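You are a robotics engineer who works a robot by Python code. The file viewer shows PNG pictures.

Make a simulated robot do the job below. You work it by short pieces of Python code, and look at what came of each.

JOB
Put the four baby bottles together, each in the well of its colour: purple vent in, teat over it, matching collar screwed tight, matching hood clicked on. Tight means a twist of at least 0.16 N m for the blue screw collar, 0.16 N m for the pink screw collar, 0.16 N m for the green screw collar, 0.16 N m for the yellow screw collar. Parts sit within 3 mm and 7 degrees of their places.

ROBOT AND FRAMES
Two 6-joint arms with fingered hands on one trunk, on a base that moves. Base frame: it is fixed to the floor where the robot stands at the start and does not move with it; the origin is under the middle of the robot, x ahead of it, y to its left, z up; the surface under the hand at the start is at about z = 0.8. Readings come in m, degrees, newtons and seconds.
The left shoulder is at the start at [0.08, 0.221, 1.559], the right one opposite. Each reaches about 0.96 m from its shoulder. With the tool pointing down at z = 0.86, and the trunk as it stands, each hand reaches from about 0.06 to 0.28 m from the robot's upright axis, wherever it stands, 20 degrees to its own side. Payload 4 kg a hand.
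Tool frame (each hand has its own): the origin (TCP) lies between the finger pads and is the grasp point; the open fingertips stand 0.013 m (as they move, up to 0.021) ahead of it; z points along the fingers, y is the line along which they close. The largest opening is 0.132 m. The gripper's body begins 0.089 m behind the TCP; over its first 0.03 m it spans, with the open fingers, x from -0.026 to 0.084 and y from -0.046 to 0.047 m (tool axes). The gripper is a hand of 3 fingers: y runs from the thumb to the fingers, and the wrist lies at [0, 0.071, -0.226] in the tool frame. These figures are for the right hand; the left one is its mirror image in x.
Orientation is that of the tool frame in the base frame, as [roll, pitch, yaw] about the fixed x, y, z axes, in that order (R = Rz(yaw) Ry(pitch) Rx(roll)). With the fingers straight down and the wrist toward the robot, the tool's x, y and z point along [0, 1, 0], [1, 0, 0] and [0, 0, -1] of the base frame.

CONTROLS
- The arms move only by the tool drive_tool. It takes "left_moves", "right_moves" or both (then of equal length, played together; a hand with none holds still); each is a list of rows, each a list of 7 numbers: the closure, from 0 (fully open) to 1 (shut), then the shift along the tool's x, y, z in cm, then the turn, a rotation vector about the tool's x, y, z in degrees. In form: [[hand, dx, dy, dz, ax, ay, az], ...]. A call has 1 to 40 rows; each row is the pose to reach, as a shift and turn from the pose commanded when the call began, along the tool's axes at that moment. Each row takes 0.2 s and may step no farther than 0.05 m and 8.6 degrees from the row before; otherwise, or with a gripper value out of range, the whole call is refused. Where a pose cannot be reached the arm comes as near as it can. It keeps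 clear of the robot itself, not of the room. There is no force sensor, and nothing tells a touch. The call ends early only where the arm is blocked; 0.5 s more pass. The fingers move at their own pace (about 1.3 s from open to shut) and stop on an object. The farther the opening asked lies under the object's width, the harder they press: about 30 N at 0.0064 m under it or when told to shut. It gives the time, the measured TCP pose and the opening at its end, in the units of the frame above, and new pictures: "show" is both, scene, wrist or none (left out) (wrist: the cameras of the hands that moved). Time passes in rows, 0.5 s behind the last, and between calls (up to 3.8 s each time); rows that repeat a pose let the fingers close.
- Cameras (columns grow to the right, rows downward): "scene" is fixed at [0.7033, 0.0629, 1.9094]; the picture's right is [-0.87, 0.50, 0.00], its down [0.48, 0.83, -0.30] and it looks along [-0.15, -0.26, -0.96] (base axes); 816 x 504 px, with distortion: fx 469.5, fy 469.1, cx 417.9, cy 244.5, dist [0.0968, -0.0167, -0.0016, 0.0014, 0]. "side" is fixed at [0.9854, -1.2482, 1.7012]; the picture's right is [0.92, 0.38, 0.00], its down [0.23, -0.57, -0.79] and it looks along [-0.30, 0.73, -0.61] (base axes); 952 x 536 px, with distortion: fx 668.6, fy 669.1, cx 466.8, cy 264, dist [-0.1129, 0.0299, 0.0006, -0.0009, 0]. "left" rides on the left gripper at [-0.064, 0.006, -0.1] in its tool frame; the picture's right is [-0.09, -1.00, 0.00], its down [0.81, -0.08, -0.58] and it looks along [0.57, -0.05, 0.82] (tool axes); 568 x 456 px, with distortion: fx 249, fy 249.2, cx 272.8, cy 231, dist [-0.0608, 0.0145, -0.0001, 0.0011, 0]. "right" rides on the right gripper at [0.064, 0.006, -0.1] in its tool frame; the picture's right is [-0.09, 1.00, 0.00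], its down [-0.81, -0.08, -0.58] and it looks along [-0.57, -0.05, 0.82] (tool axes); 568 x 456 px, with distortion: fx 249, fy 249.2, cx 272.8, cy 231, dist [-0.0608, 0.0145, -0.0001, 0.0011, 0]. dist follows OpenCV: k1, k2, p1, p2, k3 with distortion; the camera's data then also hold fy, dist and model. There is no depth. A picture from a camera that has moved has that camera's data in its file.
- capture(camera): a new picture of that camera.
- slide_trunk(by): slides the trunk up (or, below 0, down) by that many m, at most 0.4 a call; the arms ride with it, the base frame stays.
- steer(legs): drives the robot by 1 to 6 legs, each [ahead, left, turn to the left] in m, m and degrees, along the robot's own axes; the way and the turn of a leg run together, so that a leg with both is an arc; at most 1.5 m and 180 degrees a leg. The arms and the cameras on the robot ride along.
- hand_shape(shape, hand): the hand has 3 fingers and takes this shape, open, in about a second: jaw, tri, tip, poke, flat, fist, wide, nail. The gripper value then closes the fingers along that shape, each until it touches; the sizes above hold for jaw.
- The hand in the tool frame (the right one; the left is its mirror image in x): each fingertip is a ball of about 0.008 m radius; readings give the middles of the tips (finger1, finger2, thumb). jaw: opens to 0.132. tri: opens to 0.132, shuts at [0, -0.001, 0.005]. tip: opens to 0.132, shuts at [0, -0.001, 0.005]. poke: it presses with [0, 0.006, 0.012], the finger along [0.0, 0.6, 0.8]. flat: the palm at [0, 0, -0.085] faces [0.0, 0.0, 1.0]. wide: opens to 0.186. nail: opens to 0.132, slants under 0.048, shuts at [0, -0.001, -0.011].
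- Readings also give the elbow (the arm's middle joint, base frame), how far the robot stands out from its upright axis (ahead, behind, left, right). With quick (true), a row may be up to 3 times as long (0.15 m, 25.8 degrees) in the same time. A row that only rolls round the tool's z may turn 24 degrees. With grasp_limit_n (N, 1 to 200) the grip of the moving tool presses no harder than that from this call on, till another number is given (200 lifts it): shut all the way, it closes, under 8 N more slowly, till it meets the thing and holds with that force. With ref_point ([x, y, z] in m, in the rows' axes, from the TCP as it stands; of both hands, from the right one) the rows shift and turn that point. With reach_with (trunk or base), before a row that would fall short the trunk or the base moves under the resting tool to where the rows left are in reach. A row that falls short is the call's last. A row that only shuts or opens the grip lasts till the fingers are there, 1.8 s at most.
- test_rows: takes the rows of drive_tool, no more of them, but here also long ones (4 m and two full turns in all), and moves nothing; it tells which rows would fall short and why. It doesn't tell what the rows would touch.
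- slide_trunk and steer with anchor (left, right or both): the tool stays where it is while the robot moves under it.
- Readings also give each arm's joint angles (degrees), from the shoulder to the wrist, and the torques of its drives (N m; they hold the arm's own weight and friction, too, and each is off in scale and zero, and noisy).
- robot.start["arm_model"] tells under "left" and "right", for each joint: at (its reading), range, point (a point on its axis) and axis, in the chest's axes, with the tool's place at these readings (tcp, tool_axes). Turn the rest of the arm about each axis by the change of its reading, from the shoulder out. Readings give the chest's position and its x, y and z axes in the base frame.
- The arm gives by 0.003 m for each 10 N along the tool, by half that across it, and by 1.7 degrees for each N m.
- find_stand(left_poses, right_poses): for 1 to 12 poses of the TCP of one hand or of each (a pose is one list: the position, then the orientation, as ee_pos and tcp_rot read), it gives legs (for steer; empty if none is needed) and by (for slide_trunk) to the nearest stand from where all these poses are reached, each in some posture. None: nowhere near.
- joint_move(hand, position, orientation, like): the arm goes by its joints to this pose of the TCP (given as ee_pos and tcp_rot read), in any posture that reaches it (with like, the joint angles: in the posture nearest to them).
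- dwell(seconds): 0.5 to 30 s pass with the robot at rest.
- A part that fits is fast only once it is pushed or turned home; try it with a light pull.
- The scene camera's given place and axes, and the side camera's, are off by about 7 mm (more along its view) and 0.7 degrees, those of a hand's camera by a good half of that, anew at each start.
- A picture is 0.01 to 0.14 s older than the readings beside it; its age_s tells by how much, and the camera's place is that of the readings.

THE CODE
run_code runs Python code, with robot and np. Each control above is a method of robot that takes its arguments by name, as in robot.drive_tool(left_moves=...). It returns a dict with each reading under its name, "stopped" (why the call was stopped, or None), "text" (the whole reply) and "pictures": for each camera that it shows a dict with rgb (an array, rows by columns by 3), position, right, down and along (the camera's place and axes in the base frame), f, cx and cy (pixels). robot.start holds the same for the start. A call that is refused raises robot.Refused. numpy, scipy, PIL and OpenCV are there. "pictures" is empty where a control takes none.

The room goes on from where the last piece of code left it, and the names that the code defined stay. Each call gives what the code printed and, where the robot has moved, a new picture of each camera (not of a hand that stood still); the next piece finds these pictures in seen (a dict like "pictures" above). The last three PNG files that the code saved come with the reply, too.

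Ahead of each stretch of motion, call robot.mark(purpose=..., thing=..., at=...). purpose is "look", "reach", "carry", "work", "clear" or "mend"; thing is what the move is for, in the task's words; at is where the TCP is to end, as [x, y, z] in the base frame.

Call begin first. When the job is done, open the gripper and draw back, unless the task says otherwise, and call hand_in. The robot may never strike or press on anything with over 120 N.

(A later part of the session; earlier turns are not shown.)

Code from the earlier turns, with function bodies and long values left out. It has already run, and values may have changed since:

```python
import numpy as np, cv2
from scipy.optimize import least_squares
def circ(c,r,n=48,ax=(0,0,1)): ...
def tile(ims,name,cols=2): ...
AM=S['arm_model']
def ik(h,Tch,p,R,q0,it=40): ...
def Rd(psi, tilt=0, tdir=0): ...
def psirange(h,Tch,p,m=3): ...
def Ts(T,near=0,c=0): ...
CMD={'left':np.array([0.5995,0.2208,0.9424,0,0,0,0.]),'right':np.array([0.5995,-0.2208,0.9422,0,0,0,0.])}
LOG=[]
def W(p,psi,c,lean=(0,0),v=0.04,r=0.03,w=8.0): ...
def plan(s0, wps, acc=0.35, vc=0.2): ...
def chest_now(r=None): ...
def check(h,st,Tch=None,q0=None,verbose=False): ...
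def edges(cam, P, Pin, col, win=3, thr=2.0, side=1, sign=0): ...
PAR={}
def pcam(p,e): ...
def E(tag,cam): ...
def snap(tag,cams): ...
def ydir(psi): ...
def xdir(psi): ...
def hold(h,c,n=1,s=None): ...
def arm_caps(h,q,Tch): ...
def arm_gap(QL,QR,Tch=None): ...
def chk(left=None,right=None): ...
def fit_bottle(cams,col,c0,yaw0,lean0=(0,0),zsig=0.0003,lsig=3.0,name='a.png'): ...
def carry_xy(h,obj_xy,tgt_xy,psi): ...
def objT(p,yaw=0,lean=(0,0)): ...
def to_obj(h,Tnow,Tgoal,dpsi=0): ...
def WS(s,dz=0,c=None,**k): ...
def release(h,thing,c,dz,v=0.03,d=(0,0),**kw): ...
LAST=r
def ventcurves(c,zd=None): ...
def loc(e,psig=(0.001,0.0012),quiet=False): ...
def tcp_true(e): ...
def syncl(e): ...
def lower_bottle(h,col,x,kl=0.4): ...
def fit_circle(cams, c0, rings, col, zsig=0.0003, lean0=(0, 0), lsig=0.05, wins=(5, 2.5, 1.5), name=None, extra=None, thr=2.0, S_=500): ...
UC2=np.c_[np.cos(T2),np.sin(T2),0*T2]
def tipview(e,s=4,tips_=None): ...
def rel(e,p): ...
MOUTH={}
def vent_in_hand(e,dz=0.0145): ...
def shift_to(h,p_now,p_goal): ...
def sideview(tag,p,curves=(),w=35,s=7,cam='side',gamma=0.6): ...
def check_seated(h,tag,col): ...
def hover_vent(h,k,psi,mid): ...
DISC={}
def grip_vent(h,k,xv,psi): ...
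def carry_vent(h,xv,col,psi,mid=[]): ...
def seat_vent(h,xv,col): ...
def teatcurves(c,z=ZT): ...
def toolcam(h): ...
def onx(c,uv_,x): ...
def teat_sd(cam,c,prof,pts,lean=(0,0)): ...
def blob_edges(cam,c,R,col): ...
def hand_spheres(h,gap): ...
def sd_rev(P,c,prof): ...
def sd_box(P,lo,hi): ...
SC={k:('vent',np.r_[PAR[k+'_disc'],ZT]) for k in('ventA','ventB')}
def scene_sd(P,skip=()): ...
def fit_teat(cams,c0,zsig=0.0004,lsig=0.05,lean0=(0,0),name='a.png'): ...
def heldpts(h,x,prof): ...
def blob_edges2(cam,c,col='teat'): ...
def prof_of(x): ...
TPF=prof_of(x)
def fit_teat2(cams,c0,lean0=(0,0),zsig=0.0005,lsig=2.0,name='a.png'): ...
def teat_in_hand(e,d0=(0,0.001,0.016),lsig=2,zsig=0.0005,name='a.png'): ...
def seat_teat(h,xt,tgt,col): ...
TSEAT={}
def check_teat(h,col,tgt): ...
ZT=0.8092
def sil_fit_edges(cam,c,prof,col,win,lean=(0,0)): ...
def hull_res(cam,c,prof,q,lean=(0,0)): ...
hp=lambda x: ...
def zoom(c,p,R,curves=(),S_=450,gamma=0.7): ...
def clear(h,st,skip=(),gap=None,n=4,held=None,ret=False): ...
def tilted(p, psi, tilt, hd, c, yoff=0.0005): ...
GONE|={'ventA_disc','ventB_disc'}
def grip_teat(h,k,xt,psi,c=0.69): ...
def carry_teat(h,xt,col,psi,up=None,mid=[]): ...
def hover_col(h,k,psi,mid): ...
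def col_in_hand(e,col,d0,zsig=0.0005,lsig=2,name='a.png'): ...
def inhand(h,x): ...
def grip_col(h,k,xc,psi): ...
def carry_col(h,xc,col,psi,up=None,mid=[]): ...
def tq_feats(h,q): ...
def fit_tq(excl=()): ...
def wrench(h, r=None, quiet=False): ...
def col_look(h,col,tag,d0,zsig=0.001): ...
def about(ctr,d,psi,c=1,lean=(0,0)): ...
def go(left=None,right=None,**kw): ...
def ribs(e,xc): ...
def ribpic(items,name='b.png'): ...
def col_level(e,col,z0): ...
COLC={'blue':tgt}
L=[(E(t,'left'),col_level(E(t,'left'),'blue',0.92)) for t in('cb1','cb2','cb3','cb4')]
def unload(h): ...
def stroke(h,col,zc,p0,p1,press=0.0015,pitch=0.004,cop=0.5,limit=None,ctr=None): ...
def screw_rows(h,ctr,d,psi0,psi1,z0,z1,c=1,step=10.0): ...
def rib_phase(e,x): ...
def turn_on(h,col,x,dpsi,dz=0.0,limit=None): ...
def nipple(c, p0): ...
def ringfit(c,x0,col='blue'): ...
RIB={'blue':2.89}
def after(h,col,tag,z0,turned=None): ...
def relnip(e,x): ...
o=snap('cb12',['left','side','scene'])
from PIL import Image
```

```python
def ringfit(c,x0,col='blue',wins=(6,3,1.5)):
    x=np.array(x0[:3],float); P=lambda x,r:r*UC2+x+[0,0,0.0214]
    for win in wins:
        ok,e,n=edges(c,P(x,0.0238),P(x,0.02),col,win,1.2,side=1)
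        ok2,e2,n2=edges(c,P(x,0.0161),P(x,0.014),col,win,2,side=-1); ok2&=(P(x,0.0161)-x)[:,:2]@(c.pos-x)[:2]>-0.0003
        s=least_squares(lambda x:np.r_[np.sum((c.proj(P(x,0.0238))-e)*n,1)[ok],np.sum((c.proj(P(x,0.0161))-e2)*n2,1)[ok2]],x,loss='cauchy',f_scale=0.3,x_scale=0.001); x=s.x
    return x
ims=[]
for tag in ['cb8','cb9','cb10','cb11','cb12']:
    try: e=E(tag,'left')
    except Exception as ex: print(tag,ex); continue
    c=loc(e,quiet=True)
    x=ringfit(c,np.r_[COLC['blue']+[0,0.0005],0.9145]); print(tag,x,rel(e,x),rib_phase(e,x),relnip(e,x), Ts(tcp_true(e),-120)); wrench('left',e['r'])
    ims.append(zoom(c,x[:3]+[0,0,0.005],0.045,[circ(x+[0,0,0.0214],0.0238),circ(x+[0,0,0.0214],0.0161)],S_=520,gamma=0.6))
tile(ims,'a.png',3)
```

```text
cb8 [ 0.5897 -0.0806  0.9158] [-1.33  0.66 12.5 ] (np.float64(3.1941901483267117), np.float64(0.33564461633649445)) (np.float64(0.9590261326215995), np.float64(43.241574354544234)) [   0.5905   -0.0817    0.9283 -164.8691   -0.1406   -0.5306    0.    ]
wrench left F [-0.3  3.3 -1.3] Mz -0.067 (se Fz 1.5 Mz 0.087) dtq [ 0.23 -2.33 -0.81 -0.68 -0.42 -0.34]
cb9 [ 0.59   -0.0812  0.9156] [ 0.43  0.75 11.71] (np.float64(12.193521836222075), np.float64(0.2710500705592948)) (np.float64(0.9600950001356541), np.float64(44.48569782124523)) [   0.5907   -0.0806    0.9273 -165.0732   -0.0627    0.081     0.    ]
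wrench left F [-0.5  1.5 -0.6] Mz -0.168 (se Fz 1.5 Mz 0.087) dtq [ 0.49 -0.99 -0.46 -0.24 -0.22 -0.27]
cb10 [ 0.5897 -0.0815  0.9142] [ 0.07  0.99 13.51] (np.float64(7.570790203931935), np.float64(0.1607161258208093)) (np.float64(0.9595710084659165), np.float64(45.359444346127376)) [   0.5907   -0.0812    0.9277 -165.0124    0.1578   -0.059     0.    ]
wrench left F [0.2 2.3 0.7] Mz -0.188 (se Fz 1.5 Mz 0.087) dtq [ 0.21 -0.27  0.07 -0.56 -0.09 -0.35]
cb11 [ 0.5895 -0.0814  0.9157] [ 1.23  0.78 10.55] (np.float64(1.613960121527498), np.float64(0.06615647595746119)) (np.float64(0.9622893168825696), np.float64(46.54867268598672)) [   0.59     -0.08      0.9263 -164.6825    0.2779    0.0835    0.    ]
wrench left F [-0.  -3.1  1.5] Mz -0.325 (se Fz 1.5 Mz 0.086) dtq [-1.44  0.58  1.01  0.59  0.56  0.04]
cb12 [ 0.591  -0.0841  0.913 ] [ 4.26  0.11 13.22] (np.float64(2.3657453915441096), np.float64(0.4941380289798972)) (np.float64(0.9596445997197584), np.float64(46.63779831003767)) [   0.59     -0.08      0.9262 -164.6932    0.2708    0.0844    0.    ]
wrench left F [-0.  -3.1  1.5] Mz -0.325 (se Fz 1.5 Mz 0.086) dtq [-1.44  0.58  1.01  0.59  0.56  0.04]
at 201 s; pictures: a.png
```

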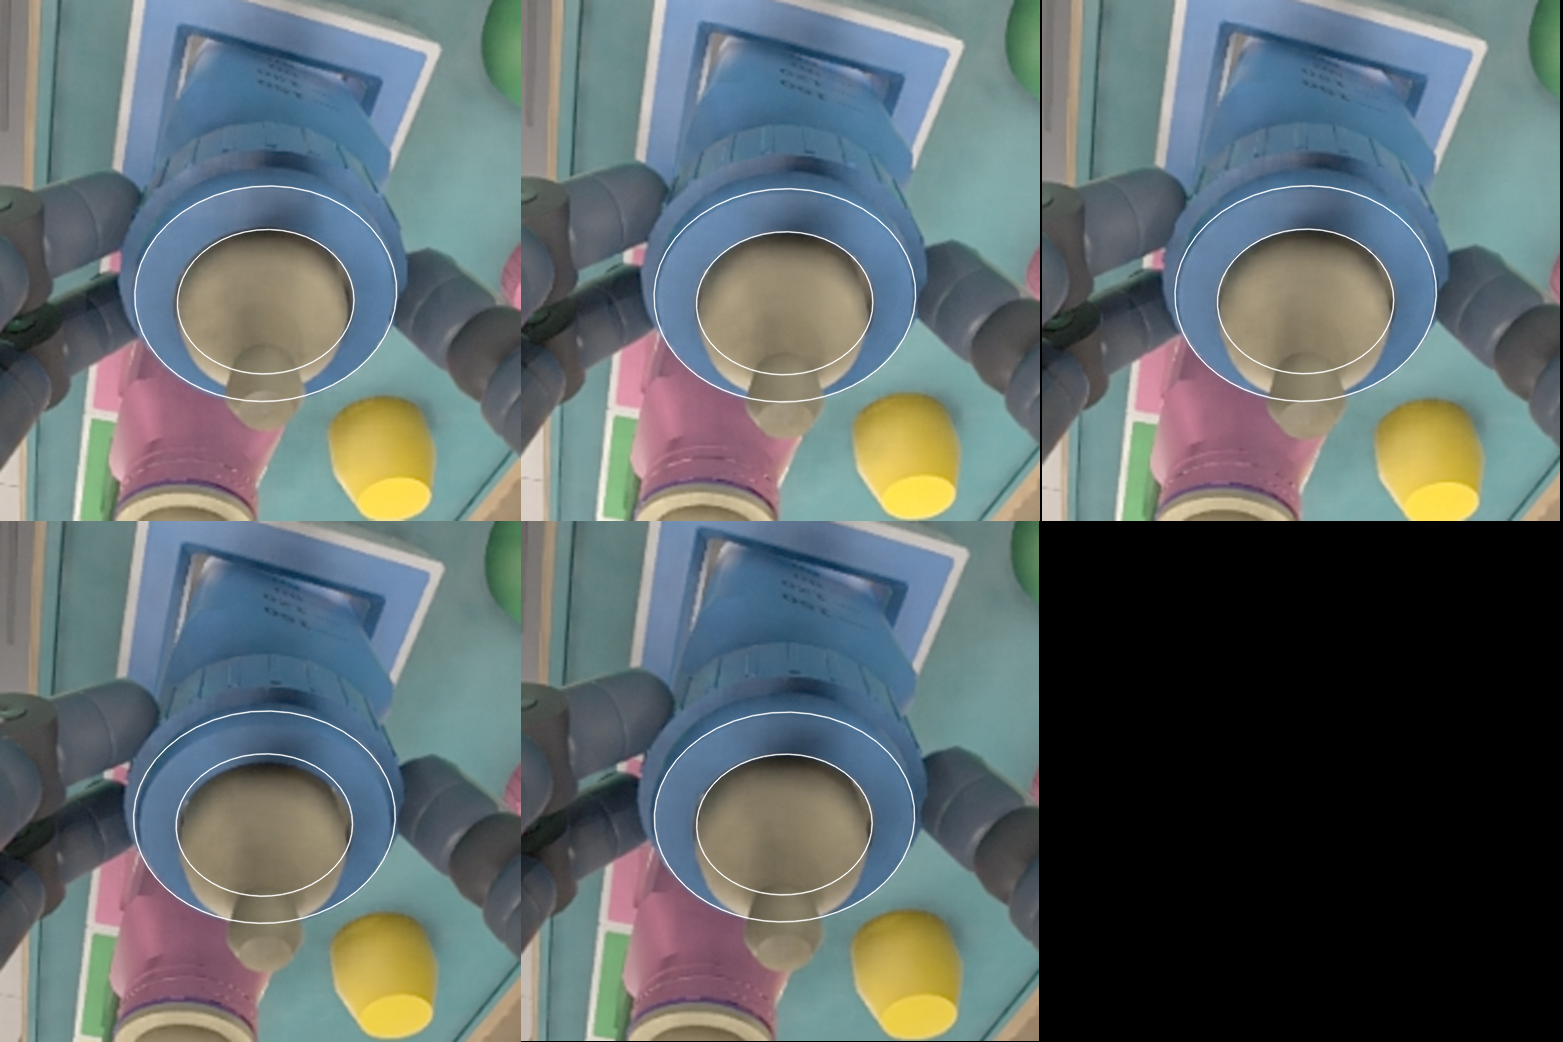

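```python
r=robot.capture(camera='left'); print([k for k in r.keys()]); print(r.get('left_joint torques'))
print(AM['left'])
for r_,c_ in LOG[-12:]:
    print(r_['time'],np.round(c_['left'],4),r_['left_joint torques'],r_['left_fingertips'],r_['left_finger_gap'])
    wrench('left',r_)
```

```text
['stopped', 'text', 'taken', 'pictures']
None
{'at': [0.0, 38.8, 0.0, 37.13, 0.0, -115.8, 0.0], 'range': [[-107.0, 107.0], [-66.0, 124.0], [0.0, 0.0], [2.0, 147.0], [-164.0, 164.0], [-115.0, 115.0], [-172.0, 172.0]], 'point': [[0.074, 0.2208, 0.104], [0.0744, 0.2208, 0.0004], [0.1452, 0.2208, -0.087], [0.3399, 0.2208, -0.2671], [0.4371, 0.2208, -0.3301], [0.6629, 0.2209, -0.3859], [0.6182, 0.2209, -0.4398]], 'axis': [[-0.0036, 0.0, 1.0], [0.0, -1.0, 0.0], [0.0, 0.0, 0.0], [0.0, -1.0, 0.0], [-0.9709, 0.0, 0.2396], [0.0, -1.0, 0.0], [0.6382, 0.0001, 0.7699]], 'slides': [False, False, False, False, False, False, False], 'tcp': [0.5935, 0.2208, -0.6119], 'tool_axes': [[0.0, 1.0, 0.0], [1.0, 0.0, 0.006], [0.006, 0.0, -1.0]]}
157.0 [   0.5898   -0.0811    0.961  -104.        0.        0.        1.    ] [0.78, 6.26, 1.63, 6.07, -0.56, 0.02, -0.02] [[-0.0132, 0.0327, 0.0046], [0.012, 0.0321, 0.0041], [0.0006, -0.0329, 0.0041]] 0.0486
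wrench left F [ 0.6  0.7 -1.2] Mz 0.024 (se Fz 1.3 Mz 0.074) dtq [ 0.65 -0.23 -0.27 -0.1   0.07  0.05]
159.0 [  0.5892  -0.0815   0.9366 -83.       0.       0.       1.    ] [0.87, 7.27, 1.01, 5.99, -0.3, -0.23, 0.03] [[-0.0132, 0.0327, 0.0046], [0.012, 0.0321, 0.0041], [0.0006, -0.0329, 0.0041]] 0.0486
wrench left F [ 0.1 -0.  -1.2] Mz 0.138 (se Fz 1.2 Mz 0.076) dtq [ 0.89 -0.31 -0.2   0.11 -0.03  0.1 ]
159.9 [  0.589   -0.0818   0.9339 -83.4      0.       0.       1.    ] [-0.27, 5.69, 1.57, 5.75, -0.29, -0.35, -0.01] [[-0.012, 0.0325, 0.0058], [0.012, 0.0321, 0.0041], [0.0006, -0.0329, 0.0041]] 0.0486
wrench left F [-0.6  0.2 -1.9] Mz 0.119 (se Fz 1.2 Mz 0.076) dtq [-0.25 -1.84 -0.43  0.12 -0.14  0.06]
161.7 [   0.5892   -0.0815    0.9321 -120.        0.        0.        1.    ] [0.51, 1.29, 0.99, 4.2, -0.04, -0.13, -0.24] [[-0.012, 0.0325, 0.0058], [0.0118, 0.0307, 0.0052], [0.0006, -0.0329, 0.0041]] 0.0486
wrench left F [-0.6  0.9 -7.4] Mz -0.129 (se Fz 1.3 Mz 0.074) dtq [ 0.25 -4.4  -2.33  0.43 -0.16 -0.17]
163.5 [   0.5899   -0.0807    0.9324 -178.        0.        0.        1.    ] [-0.27, -0.29, 1.01, 5.38, -0.61, 0.11, -0.4] [[-0.012, 0.0325, 0.0058], [0.0118, 0.0307, 0.0052], [0.0006, -0.0329, 0.0041]] 0.0486
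wrench left F [ 0.1  2.  -4.3] Mz -0.201 (se Fz 1.5 Mz 0.094) dtq [-0.98 -2.88 -1.79 -0.47 -0.36 -0.33]
170.0 [   0.5908   -0.0817    0.9312 -178.        0.        0.        1.    ] [1.46, 1.26, 1.24, 6.01, -0.36, 0.03, -0.35] [[-0.012, 0.0325, 0.0058], [0.0117, 0.0333, 0.005], [0.0001, -0.0321, 0.0047]] 0.0482
wrench left F [-0.9  1.6 -2.4] Mz -0.187 (se Fz 1.5 Mz 0.092) dtq [ 0.75 -1.87 -1.25 -0.21 -0.44 -0.29]
176.5 [   0.5908   -0.0817    0.9297 -178.        0.        0.        1.    ] [1.26, 1.47, 1.03, 6.1, -0.26, 0.27, -0.26] [[-0.012, 0.0325, 0.0058], [0.0124, 0.032, 0.005], [0.0001, -0.0321, 0.0047]] 0.0477
wrench left F [ 0.   0.8 -2.6] Mz -0.144 (se Fz 1.5 Mz 0.094) dtq [ 0.55 -1.15 -1.07 -0.11 -0.2  -0.19]
181.9 [   0.5906   -0.0814    0.9287 -128.        0.        0.        1.    ] [0.3, 3.32, 1.86, 5.84, -0.61, -0.36, -0.42] [[-0.0125, 0.033, 0.0054], [0.0124, 0.032, 0.005], [0.0001, -0.0321, 0.0047]] 0.0478
wrench left F [-1.8  1.8 -0.8] Mz -0.167 (se Fz 1.3 Mz 0.074) dtq [-0.03 -2.25 -0.84 -0.13 -0.45 -0.36]
183.5 [   0.5907   -0.0822    0.9282 -164.9799    0.        0.        1.    ] [0.86, 0.64, 1.21, 6.21, -0.95, -0.04, -0.42] [[-0.0125, 0.033, 0.0054], [0.0124, 0.032, 0.005], [0.0001, -0.0321, 0.0047]] 0.0478
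wrench left F [-0.3  3.3 -1.3] Mz -0.067 (se Fz 1.5 Mz 0.087) dtq [ 0.23 -2.33 -0.81 -0.68 -0.42 -0.34]
189.4 [   0.5905   -0.0814    0.9279 -165.        0.        0.        1.    ] [1.12, 2.37, 0.76, 6.63, -0.51, 0.17, -0.34] [[-0.0123, 0.032, 0.0052], [0.0121, 0.0335, 0.0053], [0.0001, -0.0321, 0.0047]] 0.0486
wrench left F [-0.5  1.5 -0.6] Mz -0.168 (se Fz 1.5 Mz 0.087) dtq [ 0.49 -0.99 -0.46 -0.24 -0.22 -0.27]
195.3 [   0.5905   -0.0814    0.9278 -165.        0.        0.        1.    ] [0.84, 3.09, 1.14, 7.15, -0.83, 0.3, -0.42] [[-0.0123, 0.032, 0.0052], [0.0125, 0.032, 0.0053], [0.0005, -0.0317, 0.0031]] 0.0486
wrench left F [0.2 2.3 0.7] Mz -0.188 (se Fz 1.5 Mz 0.087) dtq [ 0.21 -0.27  0.07 -0.56 -0.09 -0.35]
201.4 [   0.5905   -0.0814    0.9268 -165.        0.        0.        1.    ] [-0.81, 4.1, 1.46, 8.12, 0.33, 0.94, -0.02] [[-0.0122, 0.03, 0.0056], [0.0117, 0.0336, 0.0049], [-0.0001, -0.0316, 0.0046]] 0.0481
wrench left F [-0.  -3.1  1.5] Mz -0.325 (se Fz 1.5 Mz 0.086) dtq [-1.44  0.58  1.01  0.59  0.56  0.04]
at 201 s; pictures: none, as the robot has not moved
```

```python
e=E('cb12','left'); xb=ringfit(pcam(PAR,e),[0.591,-0.0841,0.913]); RIB['blue']=rib_phase(e,xb)[0]; syncl(e)
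d=inhand('left',xb); print(d)
st=screw_rows('left',xb[:2]+[0,0.0005],d,CMD['left'][3],CMD['left'][3]-10,xb[2]-0.0003,xb[2]-0.0004,step=5)
st[0]=about(np.r_[xb[:2]+[0,0.0005],xb[2]-0.0003],d,CMD['left'][3]-5,1)
check('left',st)
robot.mark(purpose='work',thing='blue screw collar',at=st[-1][:3].tolist())
r=go(left=st,grasp_limit_n=12); print(r['left_fingertips'])
COLC['blue']=xb[:2].copy()
x=after('left','blue','cb13',0.913,turned=10); print(relnip(E('cb13','left'),x), Ts(tcp_true(E('cb13','left')),-170))
```

```text
syncl left [ 0.1  0.  -0.1] [-0.01 -0.01  0.  ]
[0.0042 0.0001 0.0132]
left rows 2 ikerr 0.0000 min margin 15.2 at 1 min j4 109 max dq 8 end [ -19.  -20.    0.  109.  -15.  -51. -157.]
left t 202.4 meas [ 0.5902 -0.0798  0.9277] psi -174.7 err mm [-0.5 -0.5  1.9] deg [-0.01 -0.13  0.29] gap 0.0478 q [-18.5, -20.6, 0.0, 110.0, -14.4, -51.8, -156.9] tq [-0.75, 4.4, 1.18, 7.24, 0.39, 0.71, -0.1]
[[-0.0122, 0.03, 0.0056], [0.012, 0.0324, 0.0055], [-0.0001, -0.0316, 0.0046]]
syncl left [-0.7  0.5  0.5] [ 0.25 -0.17  0.26]
collar [ 0.5909 -0.0838  0.9131] in tool [ 5.04 -0.5  13.28] rib 2.7 (0.45) slip mod 15: -4.7
wrench left F [-0.2 -2.6 -0. ] Mz -0.352 (se Fz 1.5 Mz 0.092) dtq [-1.44  1.28  0.03  0.58  0.25 -0.03]
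(np.float64(0.9598209494485752), np.float64(46.7401468942259)) [   0.59     -0.0788    0.9264 -174.4417   -0.1747    0.2552    0.    ]
at 202 s; pictures: scene, left, side, a.png
```

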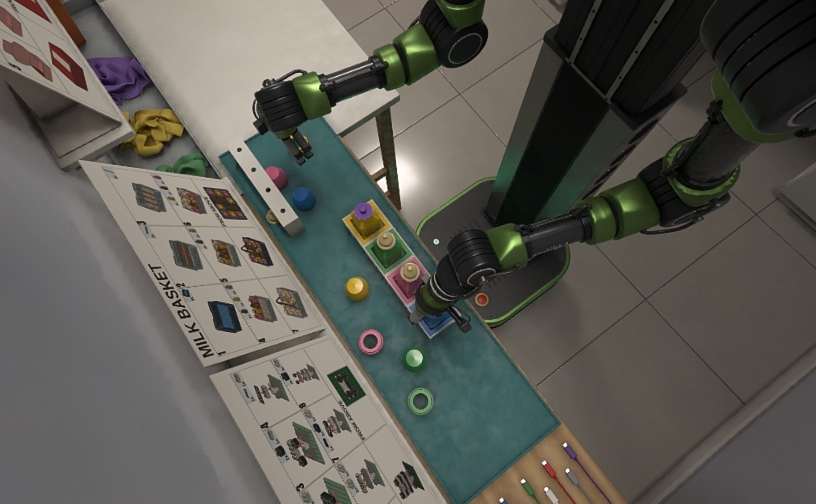

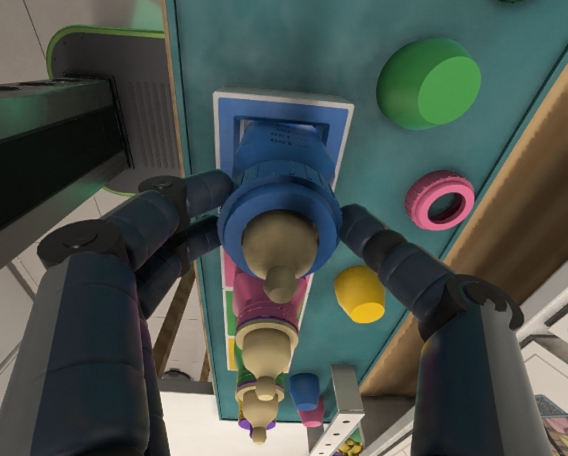

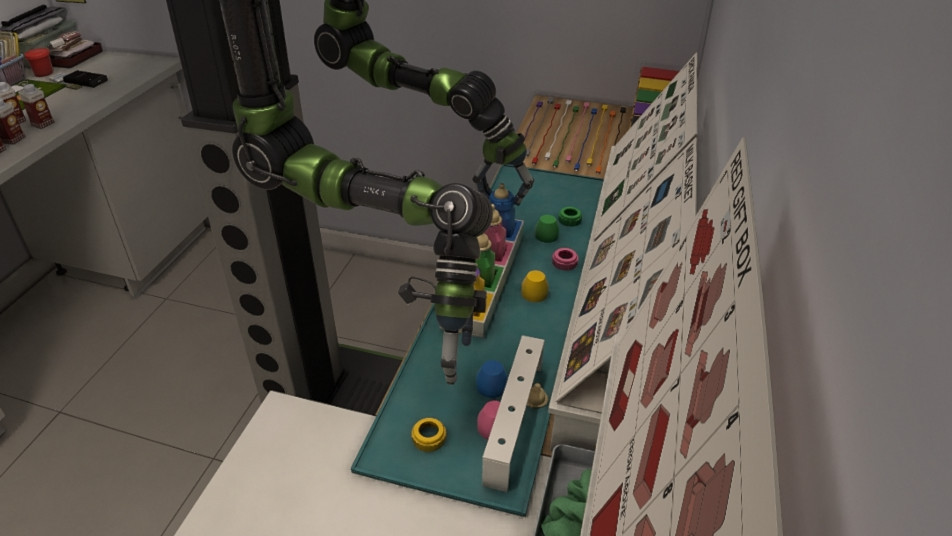

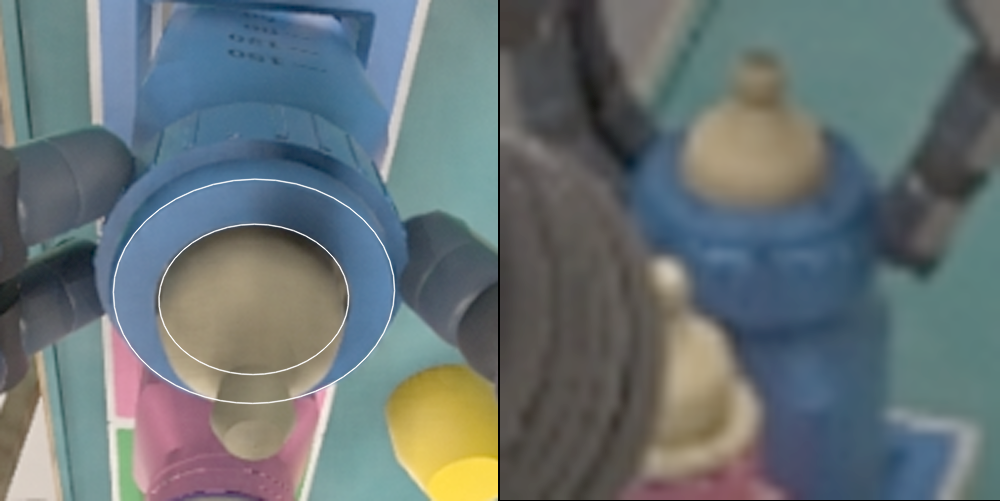

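```python
COLC['blue']=np.array([0.5906,-0.0830])
robot.mark(purpose='work',thing='blue screw collar',at=[0.5906,-0.083,0.927])
r=stroke('left','blue',0.913,-148,-170,press=0.0003,limit=22); print(r['left_fingertips'])
x=after('left','blue','cb14',0.913,turned=22); print(relnip(E('cb14','left'),x), Ts(tcp_true(E('cb14','left')),-170))
```

```text
clear left [('bluebot', 11.7, 'tip', 2.0), ('ventD', 11.9, 'tip', 2.0), ('pinkbot', 37.4, 'tip', 2.0)]
left t 206.6 meas [ 0.5944 -0.0881  0.9273] psi -169.7 err mm [ 3.3 -5.2  0.5] deg [ 0.3  -0.69 -0.13] gap 0.046 q [-21.0, -19.8, 0.0, 109.5, -19.3, -53.9, -148.0] tq [3.28, 0.54, 1.78, 5.3, -2.76, -0.6, -1.62]
[[-0.0112, 0.0344, 0.0055], [0.0112, 0.0273, 0.0042], [0.0002, -0.0307, 0.0031]]
syncl left [ 1.6 -6.3  0.4] [ 0.41 -0.58 -0.02]
collar [ 0.5907 -0.0808  0.9136] in tool [-8.74  0.46 13.44] rib 2.1 (0.29) slip mod 15: 6.4
wrench left F [ 0.4 11.6 -1.7] Mz -0.602 (se Fz 1.5 Mz 0.089) dtq [ 2.62 -2.62 -1.79 -2.5  -1.02 -1.54]
(np.float64(0.9589687200257577), np.float64(45.37587885267358)) [   0.5927   -0.0892    0.9271 -169.5877   -0.5835   -0.0201    0.    ]
at 207 s; pictures: scene, left, side, a.png
```

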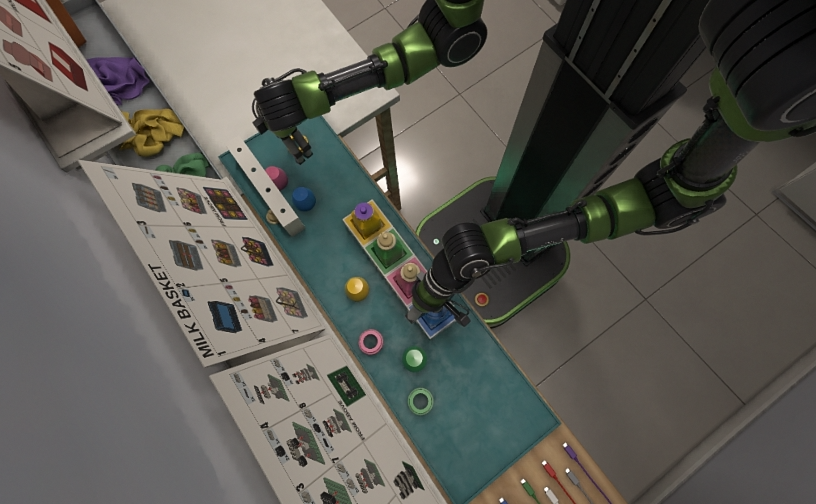

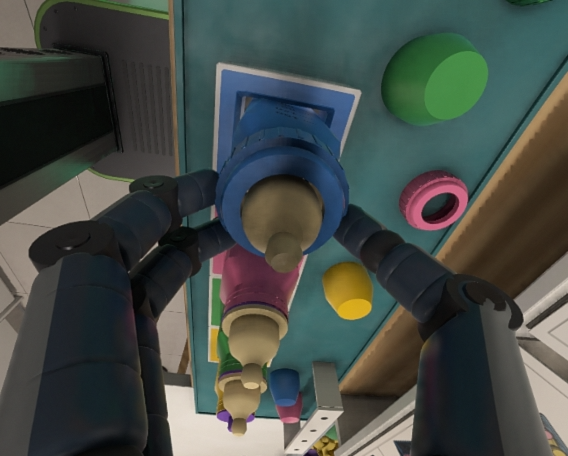

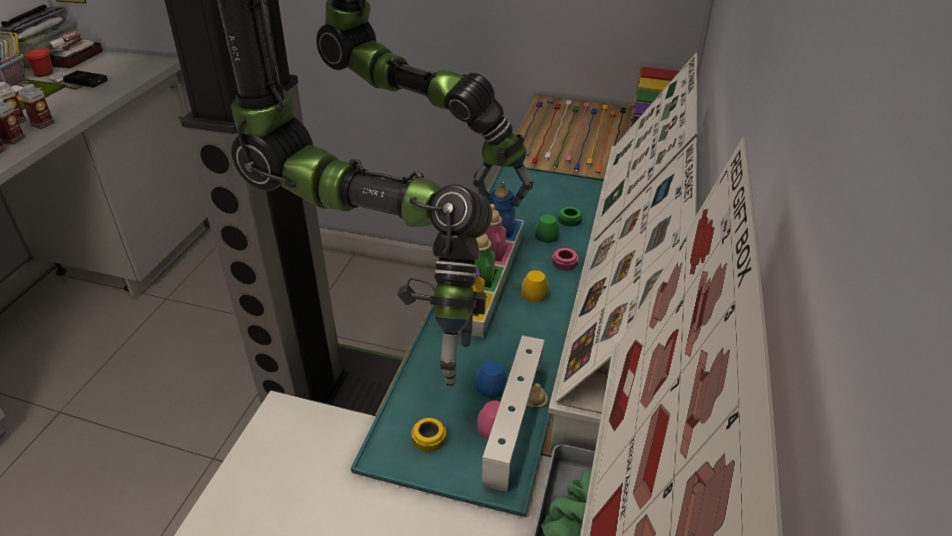

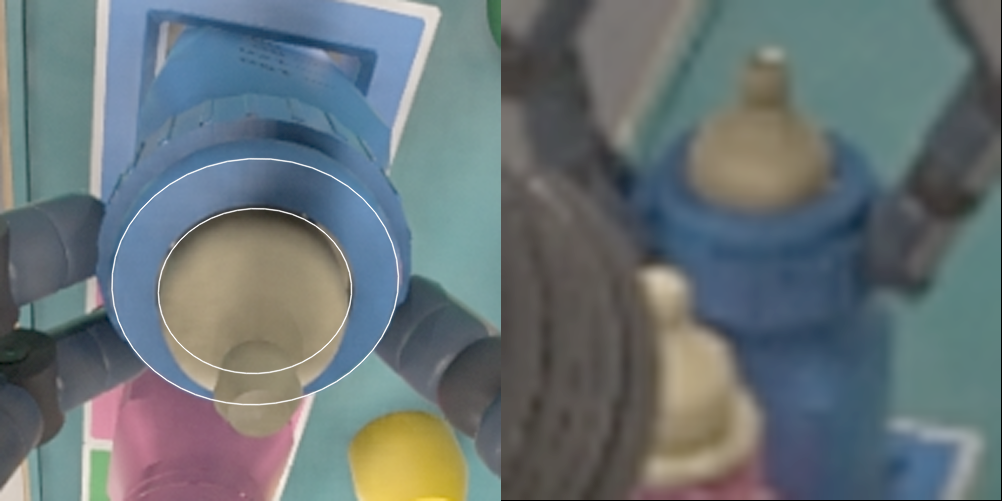

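```python
CMD['left']=LOG[-1][1]['left'].copy(); print(CMD['left'])
SEATZ=0.9133
SC['col_blue']=('col',np.r_[0.5906,-0.0825,SEATZ])
s=hold('left',0.47)[0]; top=s.copy(); top[2]+=0.055
st=np.r_[[s],plan(s,[WS(top,v=0.03)])]
clear('left',st,skip=('tray',),n=5)
psi=-95
g=np.r_[PAR['pcol'],ZT+0.0148]
st2=plan(top,[W([0.63,-0.086,1.005],-150,0.47,r=0.03),W(g+[0,0,0.13],psi,0.47,r=0.05),W(g+[0,0,0.03],psi,0.47,v=0.016)])
check('left',st2); print(clear('left',np.r_[st2,[np.r_[g,psi,0,0,0.47]]],skip=('pcol','tray'),ret=True,n=6))
print(psirange('left',chest_now(),np.r_[TSEAT['pink'][:2],0.93]),psirange('left',chest_now(),np.r_[TSEAT['green'][:2],0.93]))
def prange(h,p,Tch=None,lo=-230,hi=-40):
    Tch=chest_now() if Tch is None else Tch; q=np.array(LAST[h+'_joint angles']); mid=(lo+hi)//2; out={}
    q0=ik(h,Tch,p,Rd(mid),q,80)[0]
    for rng in(range(mid,hi,2),range(mid,lo,-2)):
        q=q0
        for a in rng:
            q,e,m=ik(h,Tch,p,Rd(a),q,20); out[a]=(m if e<1e-3 else -99)
    ok=[a for a in out if out[a]>2]; return min(ok),max(ok)
for col in['pink','green']:
    for dz in(0,0.028):
        T=chest_now(); T[2,3]+=dz; print(col,dz,prange('left',np.r_[TSEAT[col][:2],0.932],T),prange('left',np.r_[TSEAT[col][:2],0.96],T),prange('left',np.r_[TSEAT[col][:2],1.0],T))
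```

```text
[   0.5911   -0.0829    0.9268 -170.        0.        0.        1.    ]
clear left [('col_blue', 7.6, 'tip', 0.0), ('bluebot', 14.0, 'tip', 0.0), ('ventD', 14.3, 'tip', 0.5), ('teat_blue', 15.0, 'tip', 0.5), ('pinkbot', 52.1, 'tip', 0.0)]
left rows 17 ikerr 0.0000 min margin 20.5 at 10 min j4 50 max dq 7 end [-22.  21.   0.  50. -39. -83. -70.]
[('ledge', 22.7, 'palm', 17.0), ('teat_blue', 23.2, 'tip', 2.5), ('board', 26.0, 'mid', 15.5), ('yhood', 38.5, 'tip', 17.0), ('col_blue', 39.5, 'tip', 0.0), ('ghood', 40.9, 'tip', 17.0)]
[(50, 150), (-190, -90)] [(30, 130), (-200, -100)]
pink 0 (-195, -87) (-195, -95) (-195, -105)
pink 0.028 (-195, -79) (-195, -87) (-195, -97)
green 0 (-207, -95) (-205, -103) (-205, -113)
green 0.028 (-207, -85) (-207, -95) (-205, -107)
at 207 s; pictures: none, as the robot has not moved
```

```python
robot.mark(purpose='clear',thing='blue screw collar',at=top[:3].tolist())
r=go(left=st,grasp_limit_n=9)
o=snap('cb_done',['left']); c=loc(o['left']); syncl(o['left']); xb=ringfit(c,np.r_[0.5906,-0.0825,SEATZ]); print('blue collar',xb); COLS={'blue':xb}
ia=zoom(c,xb+[0,0,0.005],0.045,[circ(xb+[0,0,0.0214],0.0238),circ(xb+[0,0,0.0214],0.0161)],S_=500,gamma=0.6)
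xc=hover_col('left','p',-95,[W([0.63,-0.086,1.005],-150,0.47,r=0.03)])
tile([ia]+fit_circle.ims,'a.png',2)
```

```text
left t 209.0 meas [ 0.5902 -0.0854  0.9809] psi -170.7 err mm [-0.9 -2.5 -0.9] deg [-0.7  -0.31  0.05] gap 0.0703 q [-20.6, -20.6, 0.0, 119.0, -16.9, -61.8, -153.0] tq [-0.47, 3.2, 1.48, 7.4, -0.28, 0.26, -0.13]
loc cb_done left 656 med 0.17 dpos mm [-0.05 -0.2  -0.02] [ 0.03 -0.04  0.01]
syncl left [-0.2 -1.7 -1.5] [-0.7  -0.31 -0.06]
blue collar [ 0.5914 -0.083   0.9132]
left rows 15 ikerr 0.0000 min margin 21.5 at 0 min j4 50 max dq 8 end [-22.  21.   0.  50. -39. -83. -70.]
arm gap 0.207 at 9
[('teat_blue', 21.8, 'tip', 2.5), ('ledge', 22.6, 'palm', 15.0), ('board', 25.8, 'mid', 13.5), ('col_blue', 36.3, 'tip', 5.0)]
left t 212.5 meas [ 0.7464 -0.0972  0.857 ] psi -94.8 err mm [-0.1  0.6  3. ] deg [ 0.2   0.3  -0.03] gap 0.0703 q [-22.7, 19.8, 0.0, 53.2, -39.5, -84.4, -70.1] tq [0.49, 15.34, 1.82, 5.51, -0.37, -0.07, -0.07]
loc pcol_hover left 117 med 0.23 dpos mm [ 0.66 -0.72  0.3 ] [ 0.    0.01 -0.01]
syncl left [ 0.3 -0.8  2. ] [0.15 0.33 0.05]
pink circle [ 0.7465 -0.0984  0.8092  0.0018 -0.0002] med 0.32 [73, 72]
[ 0.7465 -0.0983] [-0.28  0.05 46.8 ]
at 212 s; pictures: scene, left, side, a.png
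```

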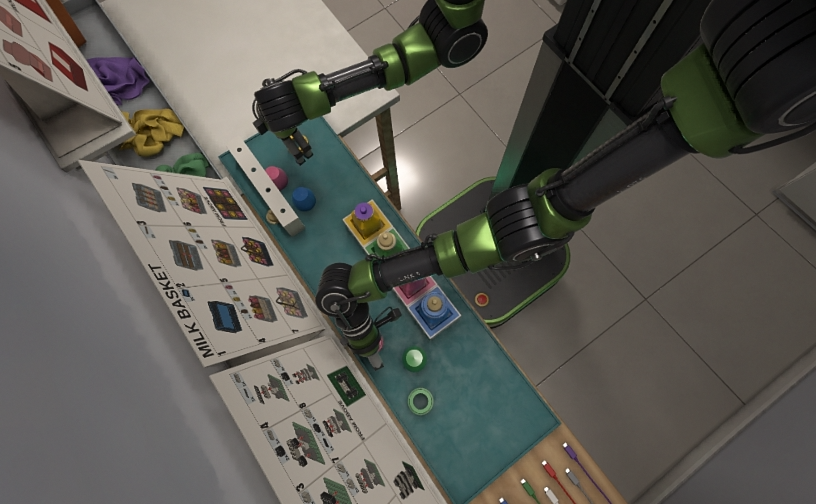

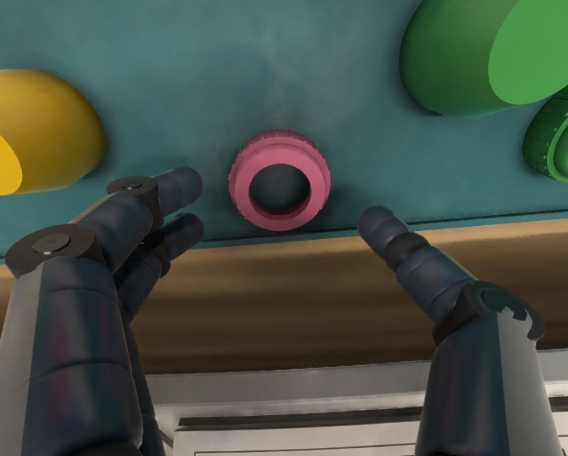

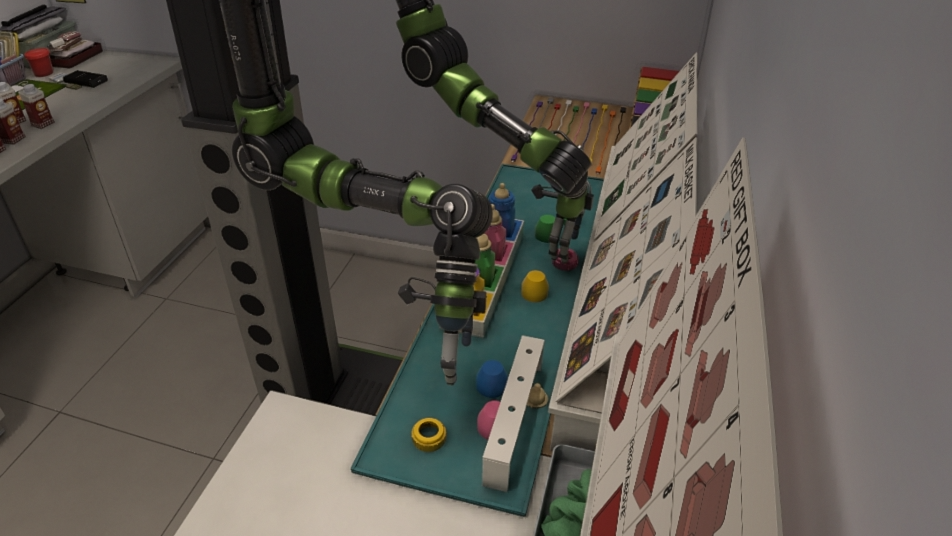

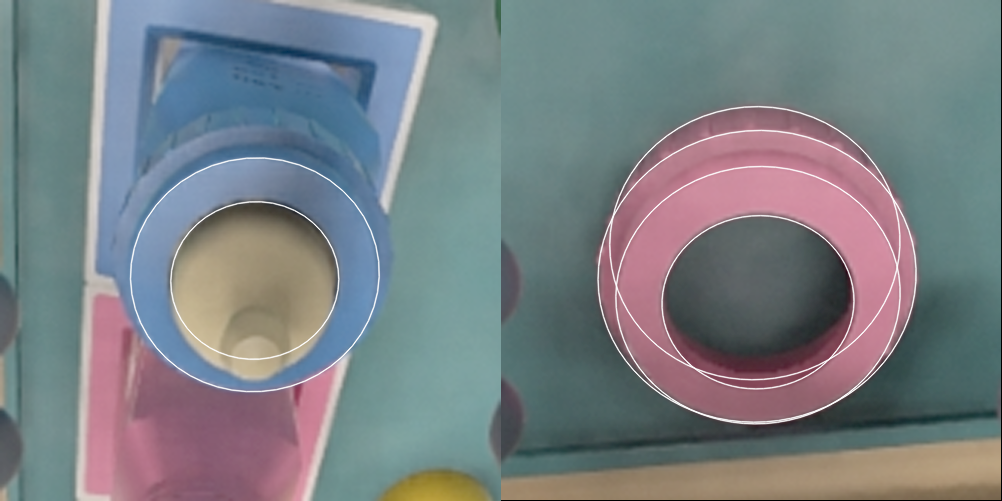

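```python
SC['col_blue']=('col',COLS['blue'])
xc=grip_col('left','p',xc,-95)
```

```text
left rows 4 ikerr 0.0000 min margin 33.3 at 0 min j4 39 max dq 4 end [-22.  25.   0.  39. -40. -77. -65.]
clear left [('ledge', 22.9, 'palm', 3.0), ('board', 26.6, 'prox', 0.0), ('yhood', 40.5, 'tip', 3.0), ('ghood', 41.3, 'tip', 3.0)]
left t 215.1 meas [ 0.7465 -0.0969  0.8245] psi -95.4 err mm [-0.  1. -0.] deg [-0.4   0.07 -0.31] gap 0.0483 q [-22.5, 23.0, 0.0, 42.2, -40.3, -77.7, -65.4] tq [0.39, 15.99, 0.97, 4.99, -0.51, -0.33, -0.07]
[[-0.0132, 0.0322, 0.0046], [0.0119, 0.0324, 0.0053], [0.0002, -0.0314, 0.004]]
loc pcol_grip left 0 med 0.00 dpos mm [0. 0. 0.] [0. 0. 0.]
syncl left [0.3 1.  1.1] [-0.38 -0.   -0.19]
pink circle [ 0.7472 -0.0974  0.8105  0.3288 -0.7591] med 0.41 [73, 67]
collar in tool [ 0.29  0.4  15.14]
at 215 s; pictures: scene, left, side, b.png
```

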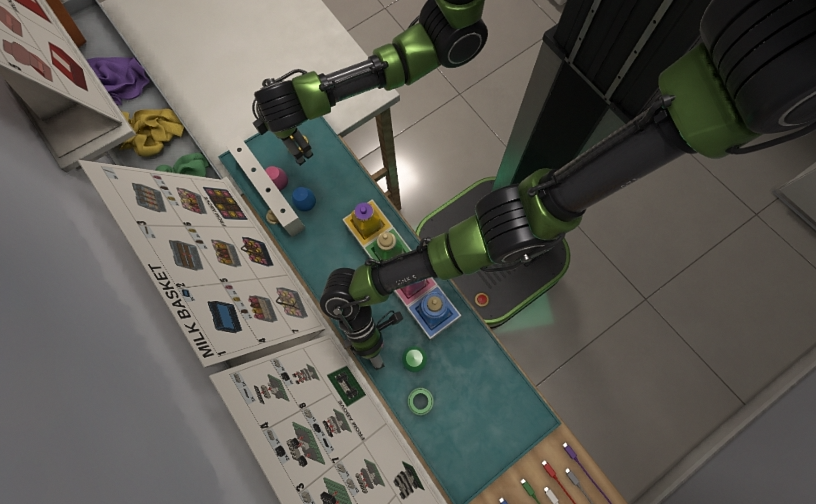

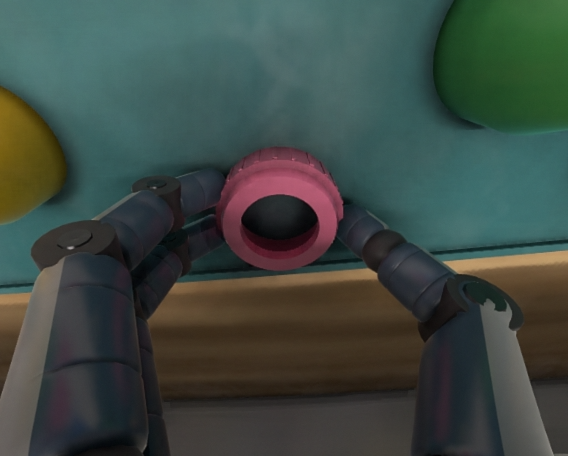

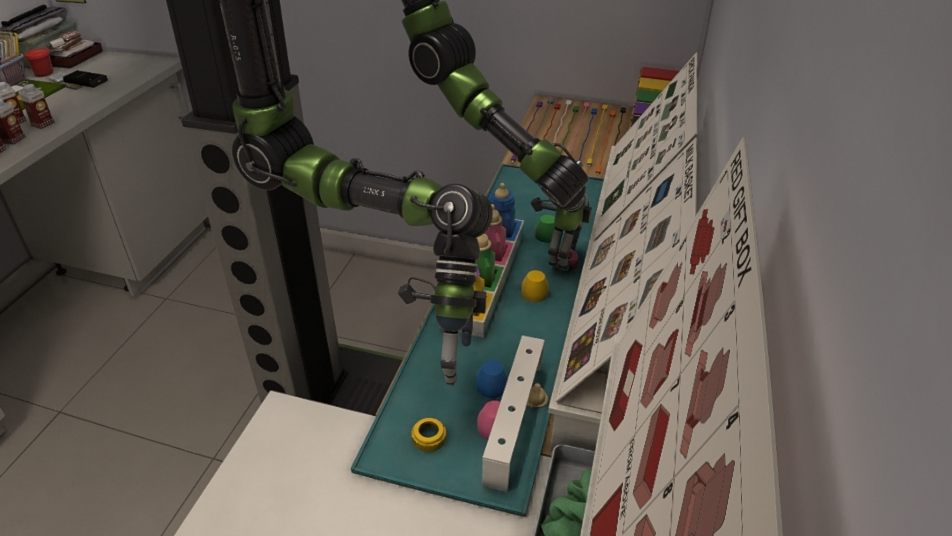

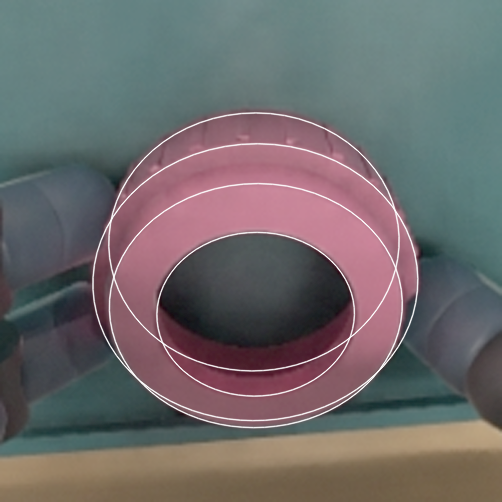

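```python
def carry_col(h,xc,col,psi,psitop,up=None,mid=[],test=False):
    s0=CMD[h].copy(); tgt=TSEAT[col][:2]*0.5+0.25*(DISC[col][:2]+MOUTH[col][:2]); t=carry_xy(h,xc,tgt,psi); dz=s0[2]-xc[2]
    d=np.r_[t-s0[:2],0]; d/=np.linalg.norm(d)
    up=up or [WS(s0,0.02,v=0.012,r=0.005),W(s0[:3]+0.03*d+[0,0,0.175],0.6*s0[3]+0.4*psitop,1,v=0.035,r=0.05)]
    st=plan(s0,up+mid+[W(np.r_[t,0.985+dz],psitop,1,v=0.035,r=0.01),W(np.r_[t,0.946+dz],psi,1,v=0.01)])
    chk(**{h:st}); cl=clear(h,st,gap=0.051,held=heldpts(h,xc,[(0.0276,0),(0.0276,0.015)]),skip=('tray',),ret=True); print(cl); assert cl[0][1]>3
    if test: return
    robot.mark(purpose='carry',thing=col+' screw collar',at=[t[0],t[1],0.92+dz])
    d0=inhand(h,xc)
    r=go(**{h:st}); tag='c%s_near'%col
    o=snap(tag,[h,'side']); c=loc(o[h]); syncl(o[h]); xc=col_in_hand(o[h],col,d0); i1=fit_circle.ims; print('collar-tgt',(xc[:2]-tgt)*1e3)
    tile(i1+[zoom(c,xc[:3],0.04,[circ(TSEAT[col][:3]+[0,0,z],r_) for r_,z in TPF],S_=500),sideview(tag,xc,w=25,s=10)],'a.png',3); return xc,tgt
print(TSEAT['pink'],DISC['pink'],MOUTH['pink'])
carry_col('left',xc,'pink',-100,-109,test=True)
```

```text
[ 0.6001 -0.1697  0.9272 -0.2175  0.1073] [ 0.6002 -0.1695  0.9259  0.068   0.3221] [ 0.6007 -0.1698  0.9244]
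left rows 15 ikerr 0.0000 min margin 4.6 at 14 min j4 45 max dq 10 end [ -40.   -2.    0.   98.  -39. -110.  -76.]
arm gap 0.132 at 14
[('teat_pink', 13.8, 'held', 14.0), ('ventC', 20.9, 'held', 14.0), ('pinkbot', 22.1, 'held', 14.0), ('board', 27.2, 'prox', 1.0)]
at 215 s; pictures: none, as the robot has not moved
```

```python
xc,tgt=carry_col('left',xc,'pink',-100,-109); print(xc,tgt)
```

```text
left rows 15 ikerr 0.0000 min margin 4.6 at 14 min j4 45 max dq 10 end [ -40.   -2.    0.   98.  -39. -110.  -76.]
arm gap 0.132 at 14
[('teat_pink', 13.8, 'held', 14.0), ('ventC', 20.9, 'held', 14.0), ('pinkbot', 22.1, 'held', 14.0), ('board', 27.2, 'prox', 1.0)]
left t 218.6 meas [ 0.6003 -0.1705  0.9602] psi -99.7 err mm [ 0.3 -1.3 -0.9] deg [ 0.3  -0.18  0.13] gap 0.0481 q [-40.0, -1.9, 0.0, 98.9, -38.6, -110.7, -75.5] tq [0.47, 9.5, 1.71, 6.0, -0.44, -0.15, -0.07]
loc cpink_near left 400 med 0.17 dpos mm [ 0.79 -1.07  0.39] [ 0.01  0.03 -0.07]
syncl left [ 0.1 -2.1 -0.8] [ 0.12 -0.14  0.07]
pink circle [ 0.6002 -0.1717  0.9457  0.4269  0.5679] med 0.28 [63, 40]
collar in tool [ 0.15  0.4  14.59]
collar-tgt [-0.1127 -2.0704]
[ 0.6002 -0.1717  0.9457  0.4269  0.5679] [ 0.6003 -0.1697]
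at 219 s; pictures: scene, left, side, a.png
```

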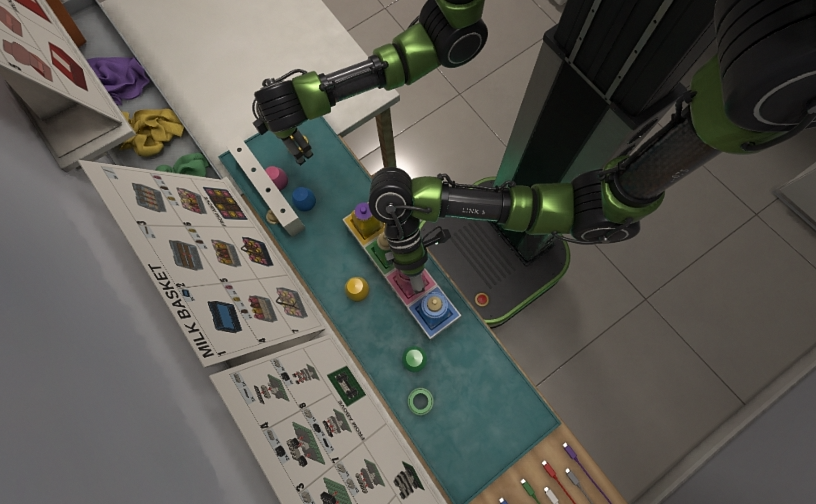

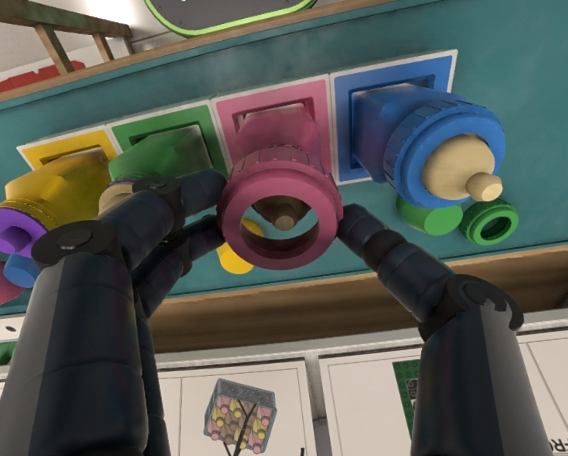

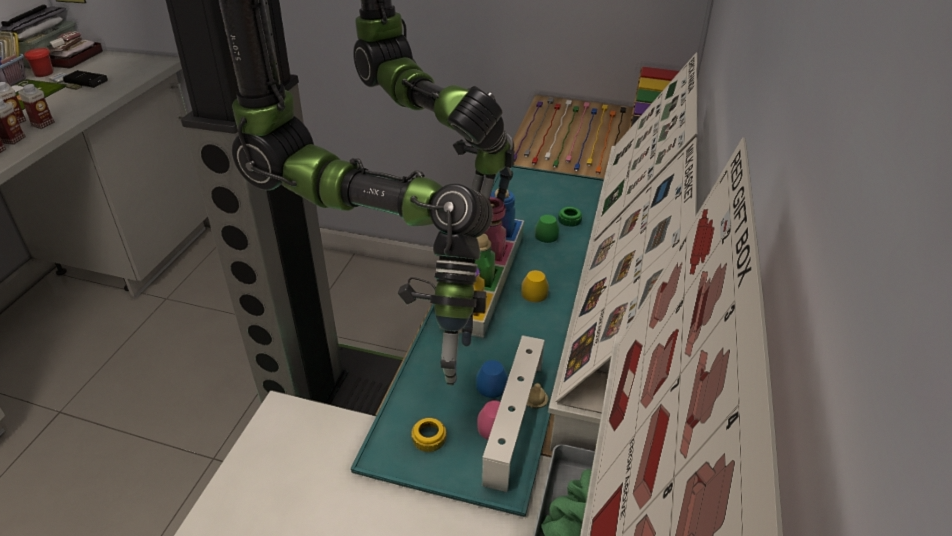

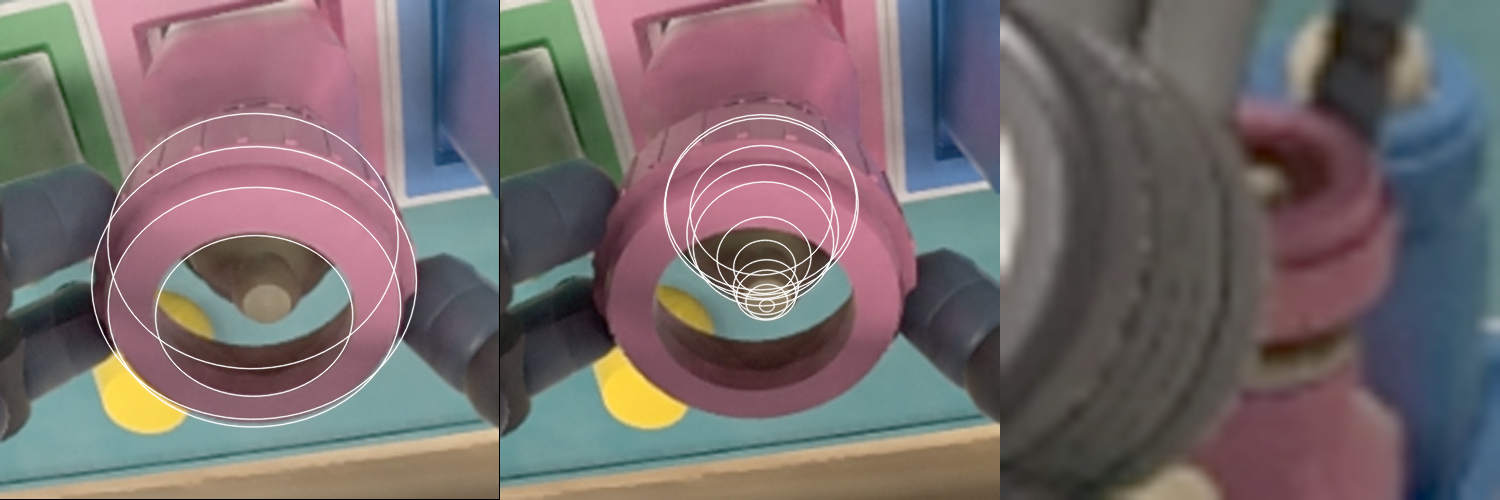

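```python
h='left'; COLC['pink']=tgt.copy(); d=inhand(h,xc); print(d)
s1=about(np.r_[tgt,0.9385],d,-97); s2=about(np.r_[tgt,0.9215],d,-90)
st=plan(CMD[h],[WS(s1,v=0.006,r=0.002),WS(s2,v=0.005)]); check(h,st)
r=go(left=st)
xc=col_look(h,'pink','cp1',d); print((xc[:2]-tgt)*1e3, relnip(E('cp1',h),xc))
```

```text
[0.0001 0.0004 0.0146]
left rows 5 ikerr 0.0000 min margin 2.7 at 4 min j4 92 max dq 2 end [ -39.    0.    0.   92.  -36. -112.  -65.]
left t 220.1 meas [ 0.5993 -0.1672  0.9367] psi -89.9 err mm [-0.8  2.1  0.6] deg [ 0.1 -0.1  0.2] gap 0.0481 q [-38.7, -0.3, 0.0, 93.1, -35.7, -112.7, -65.7] tq [0.06, 9.94, 0.71, 5.75, -0.44, -0.31, -0.03]
syncl left [0.7 0.9 0.6] [-0.04 -0.03  0.31]
pink circle [ 0.6008 -0.1687  0.9227  1.0185 -0.5174] med 0.28 [60, 25]
collar in tool [ 0.03  0.35 14.07]
wrench left F [ 0.   0.3 -0.4] Mz 0.050 (se Fz 1.2 Mz 0.078) dtq [ 0.06  0.17 -0.43 -0.05 -0.07  0.03]
[0.5407 0.9389] (np.float64(0.9579439342600778), np.float64(35.29229606026285))
at 220 s; pictures: scene, left, side, a.png
```

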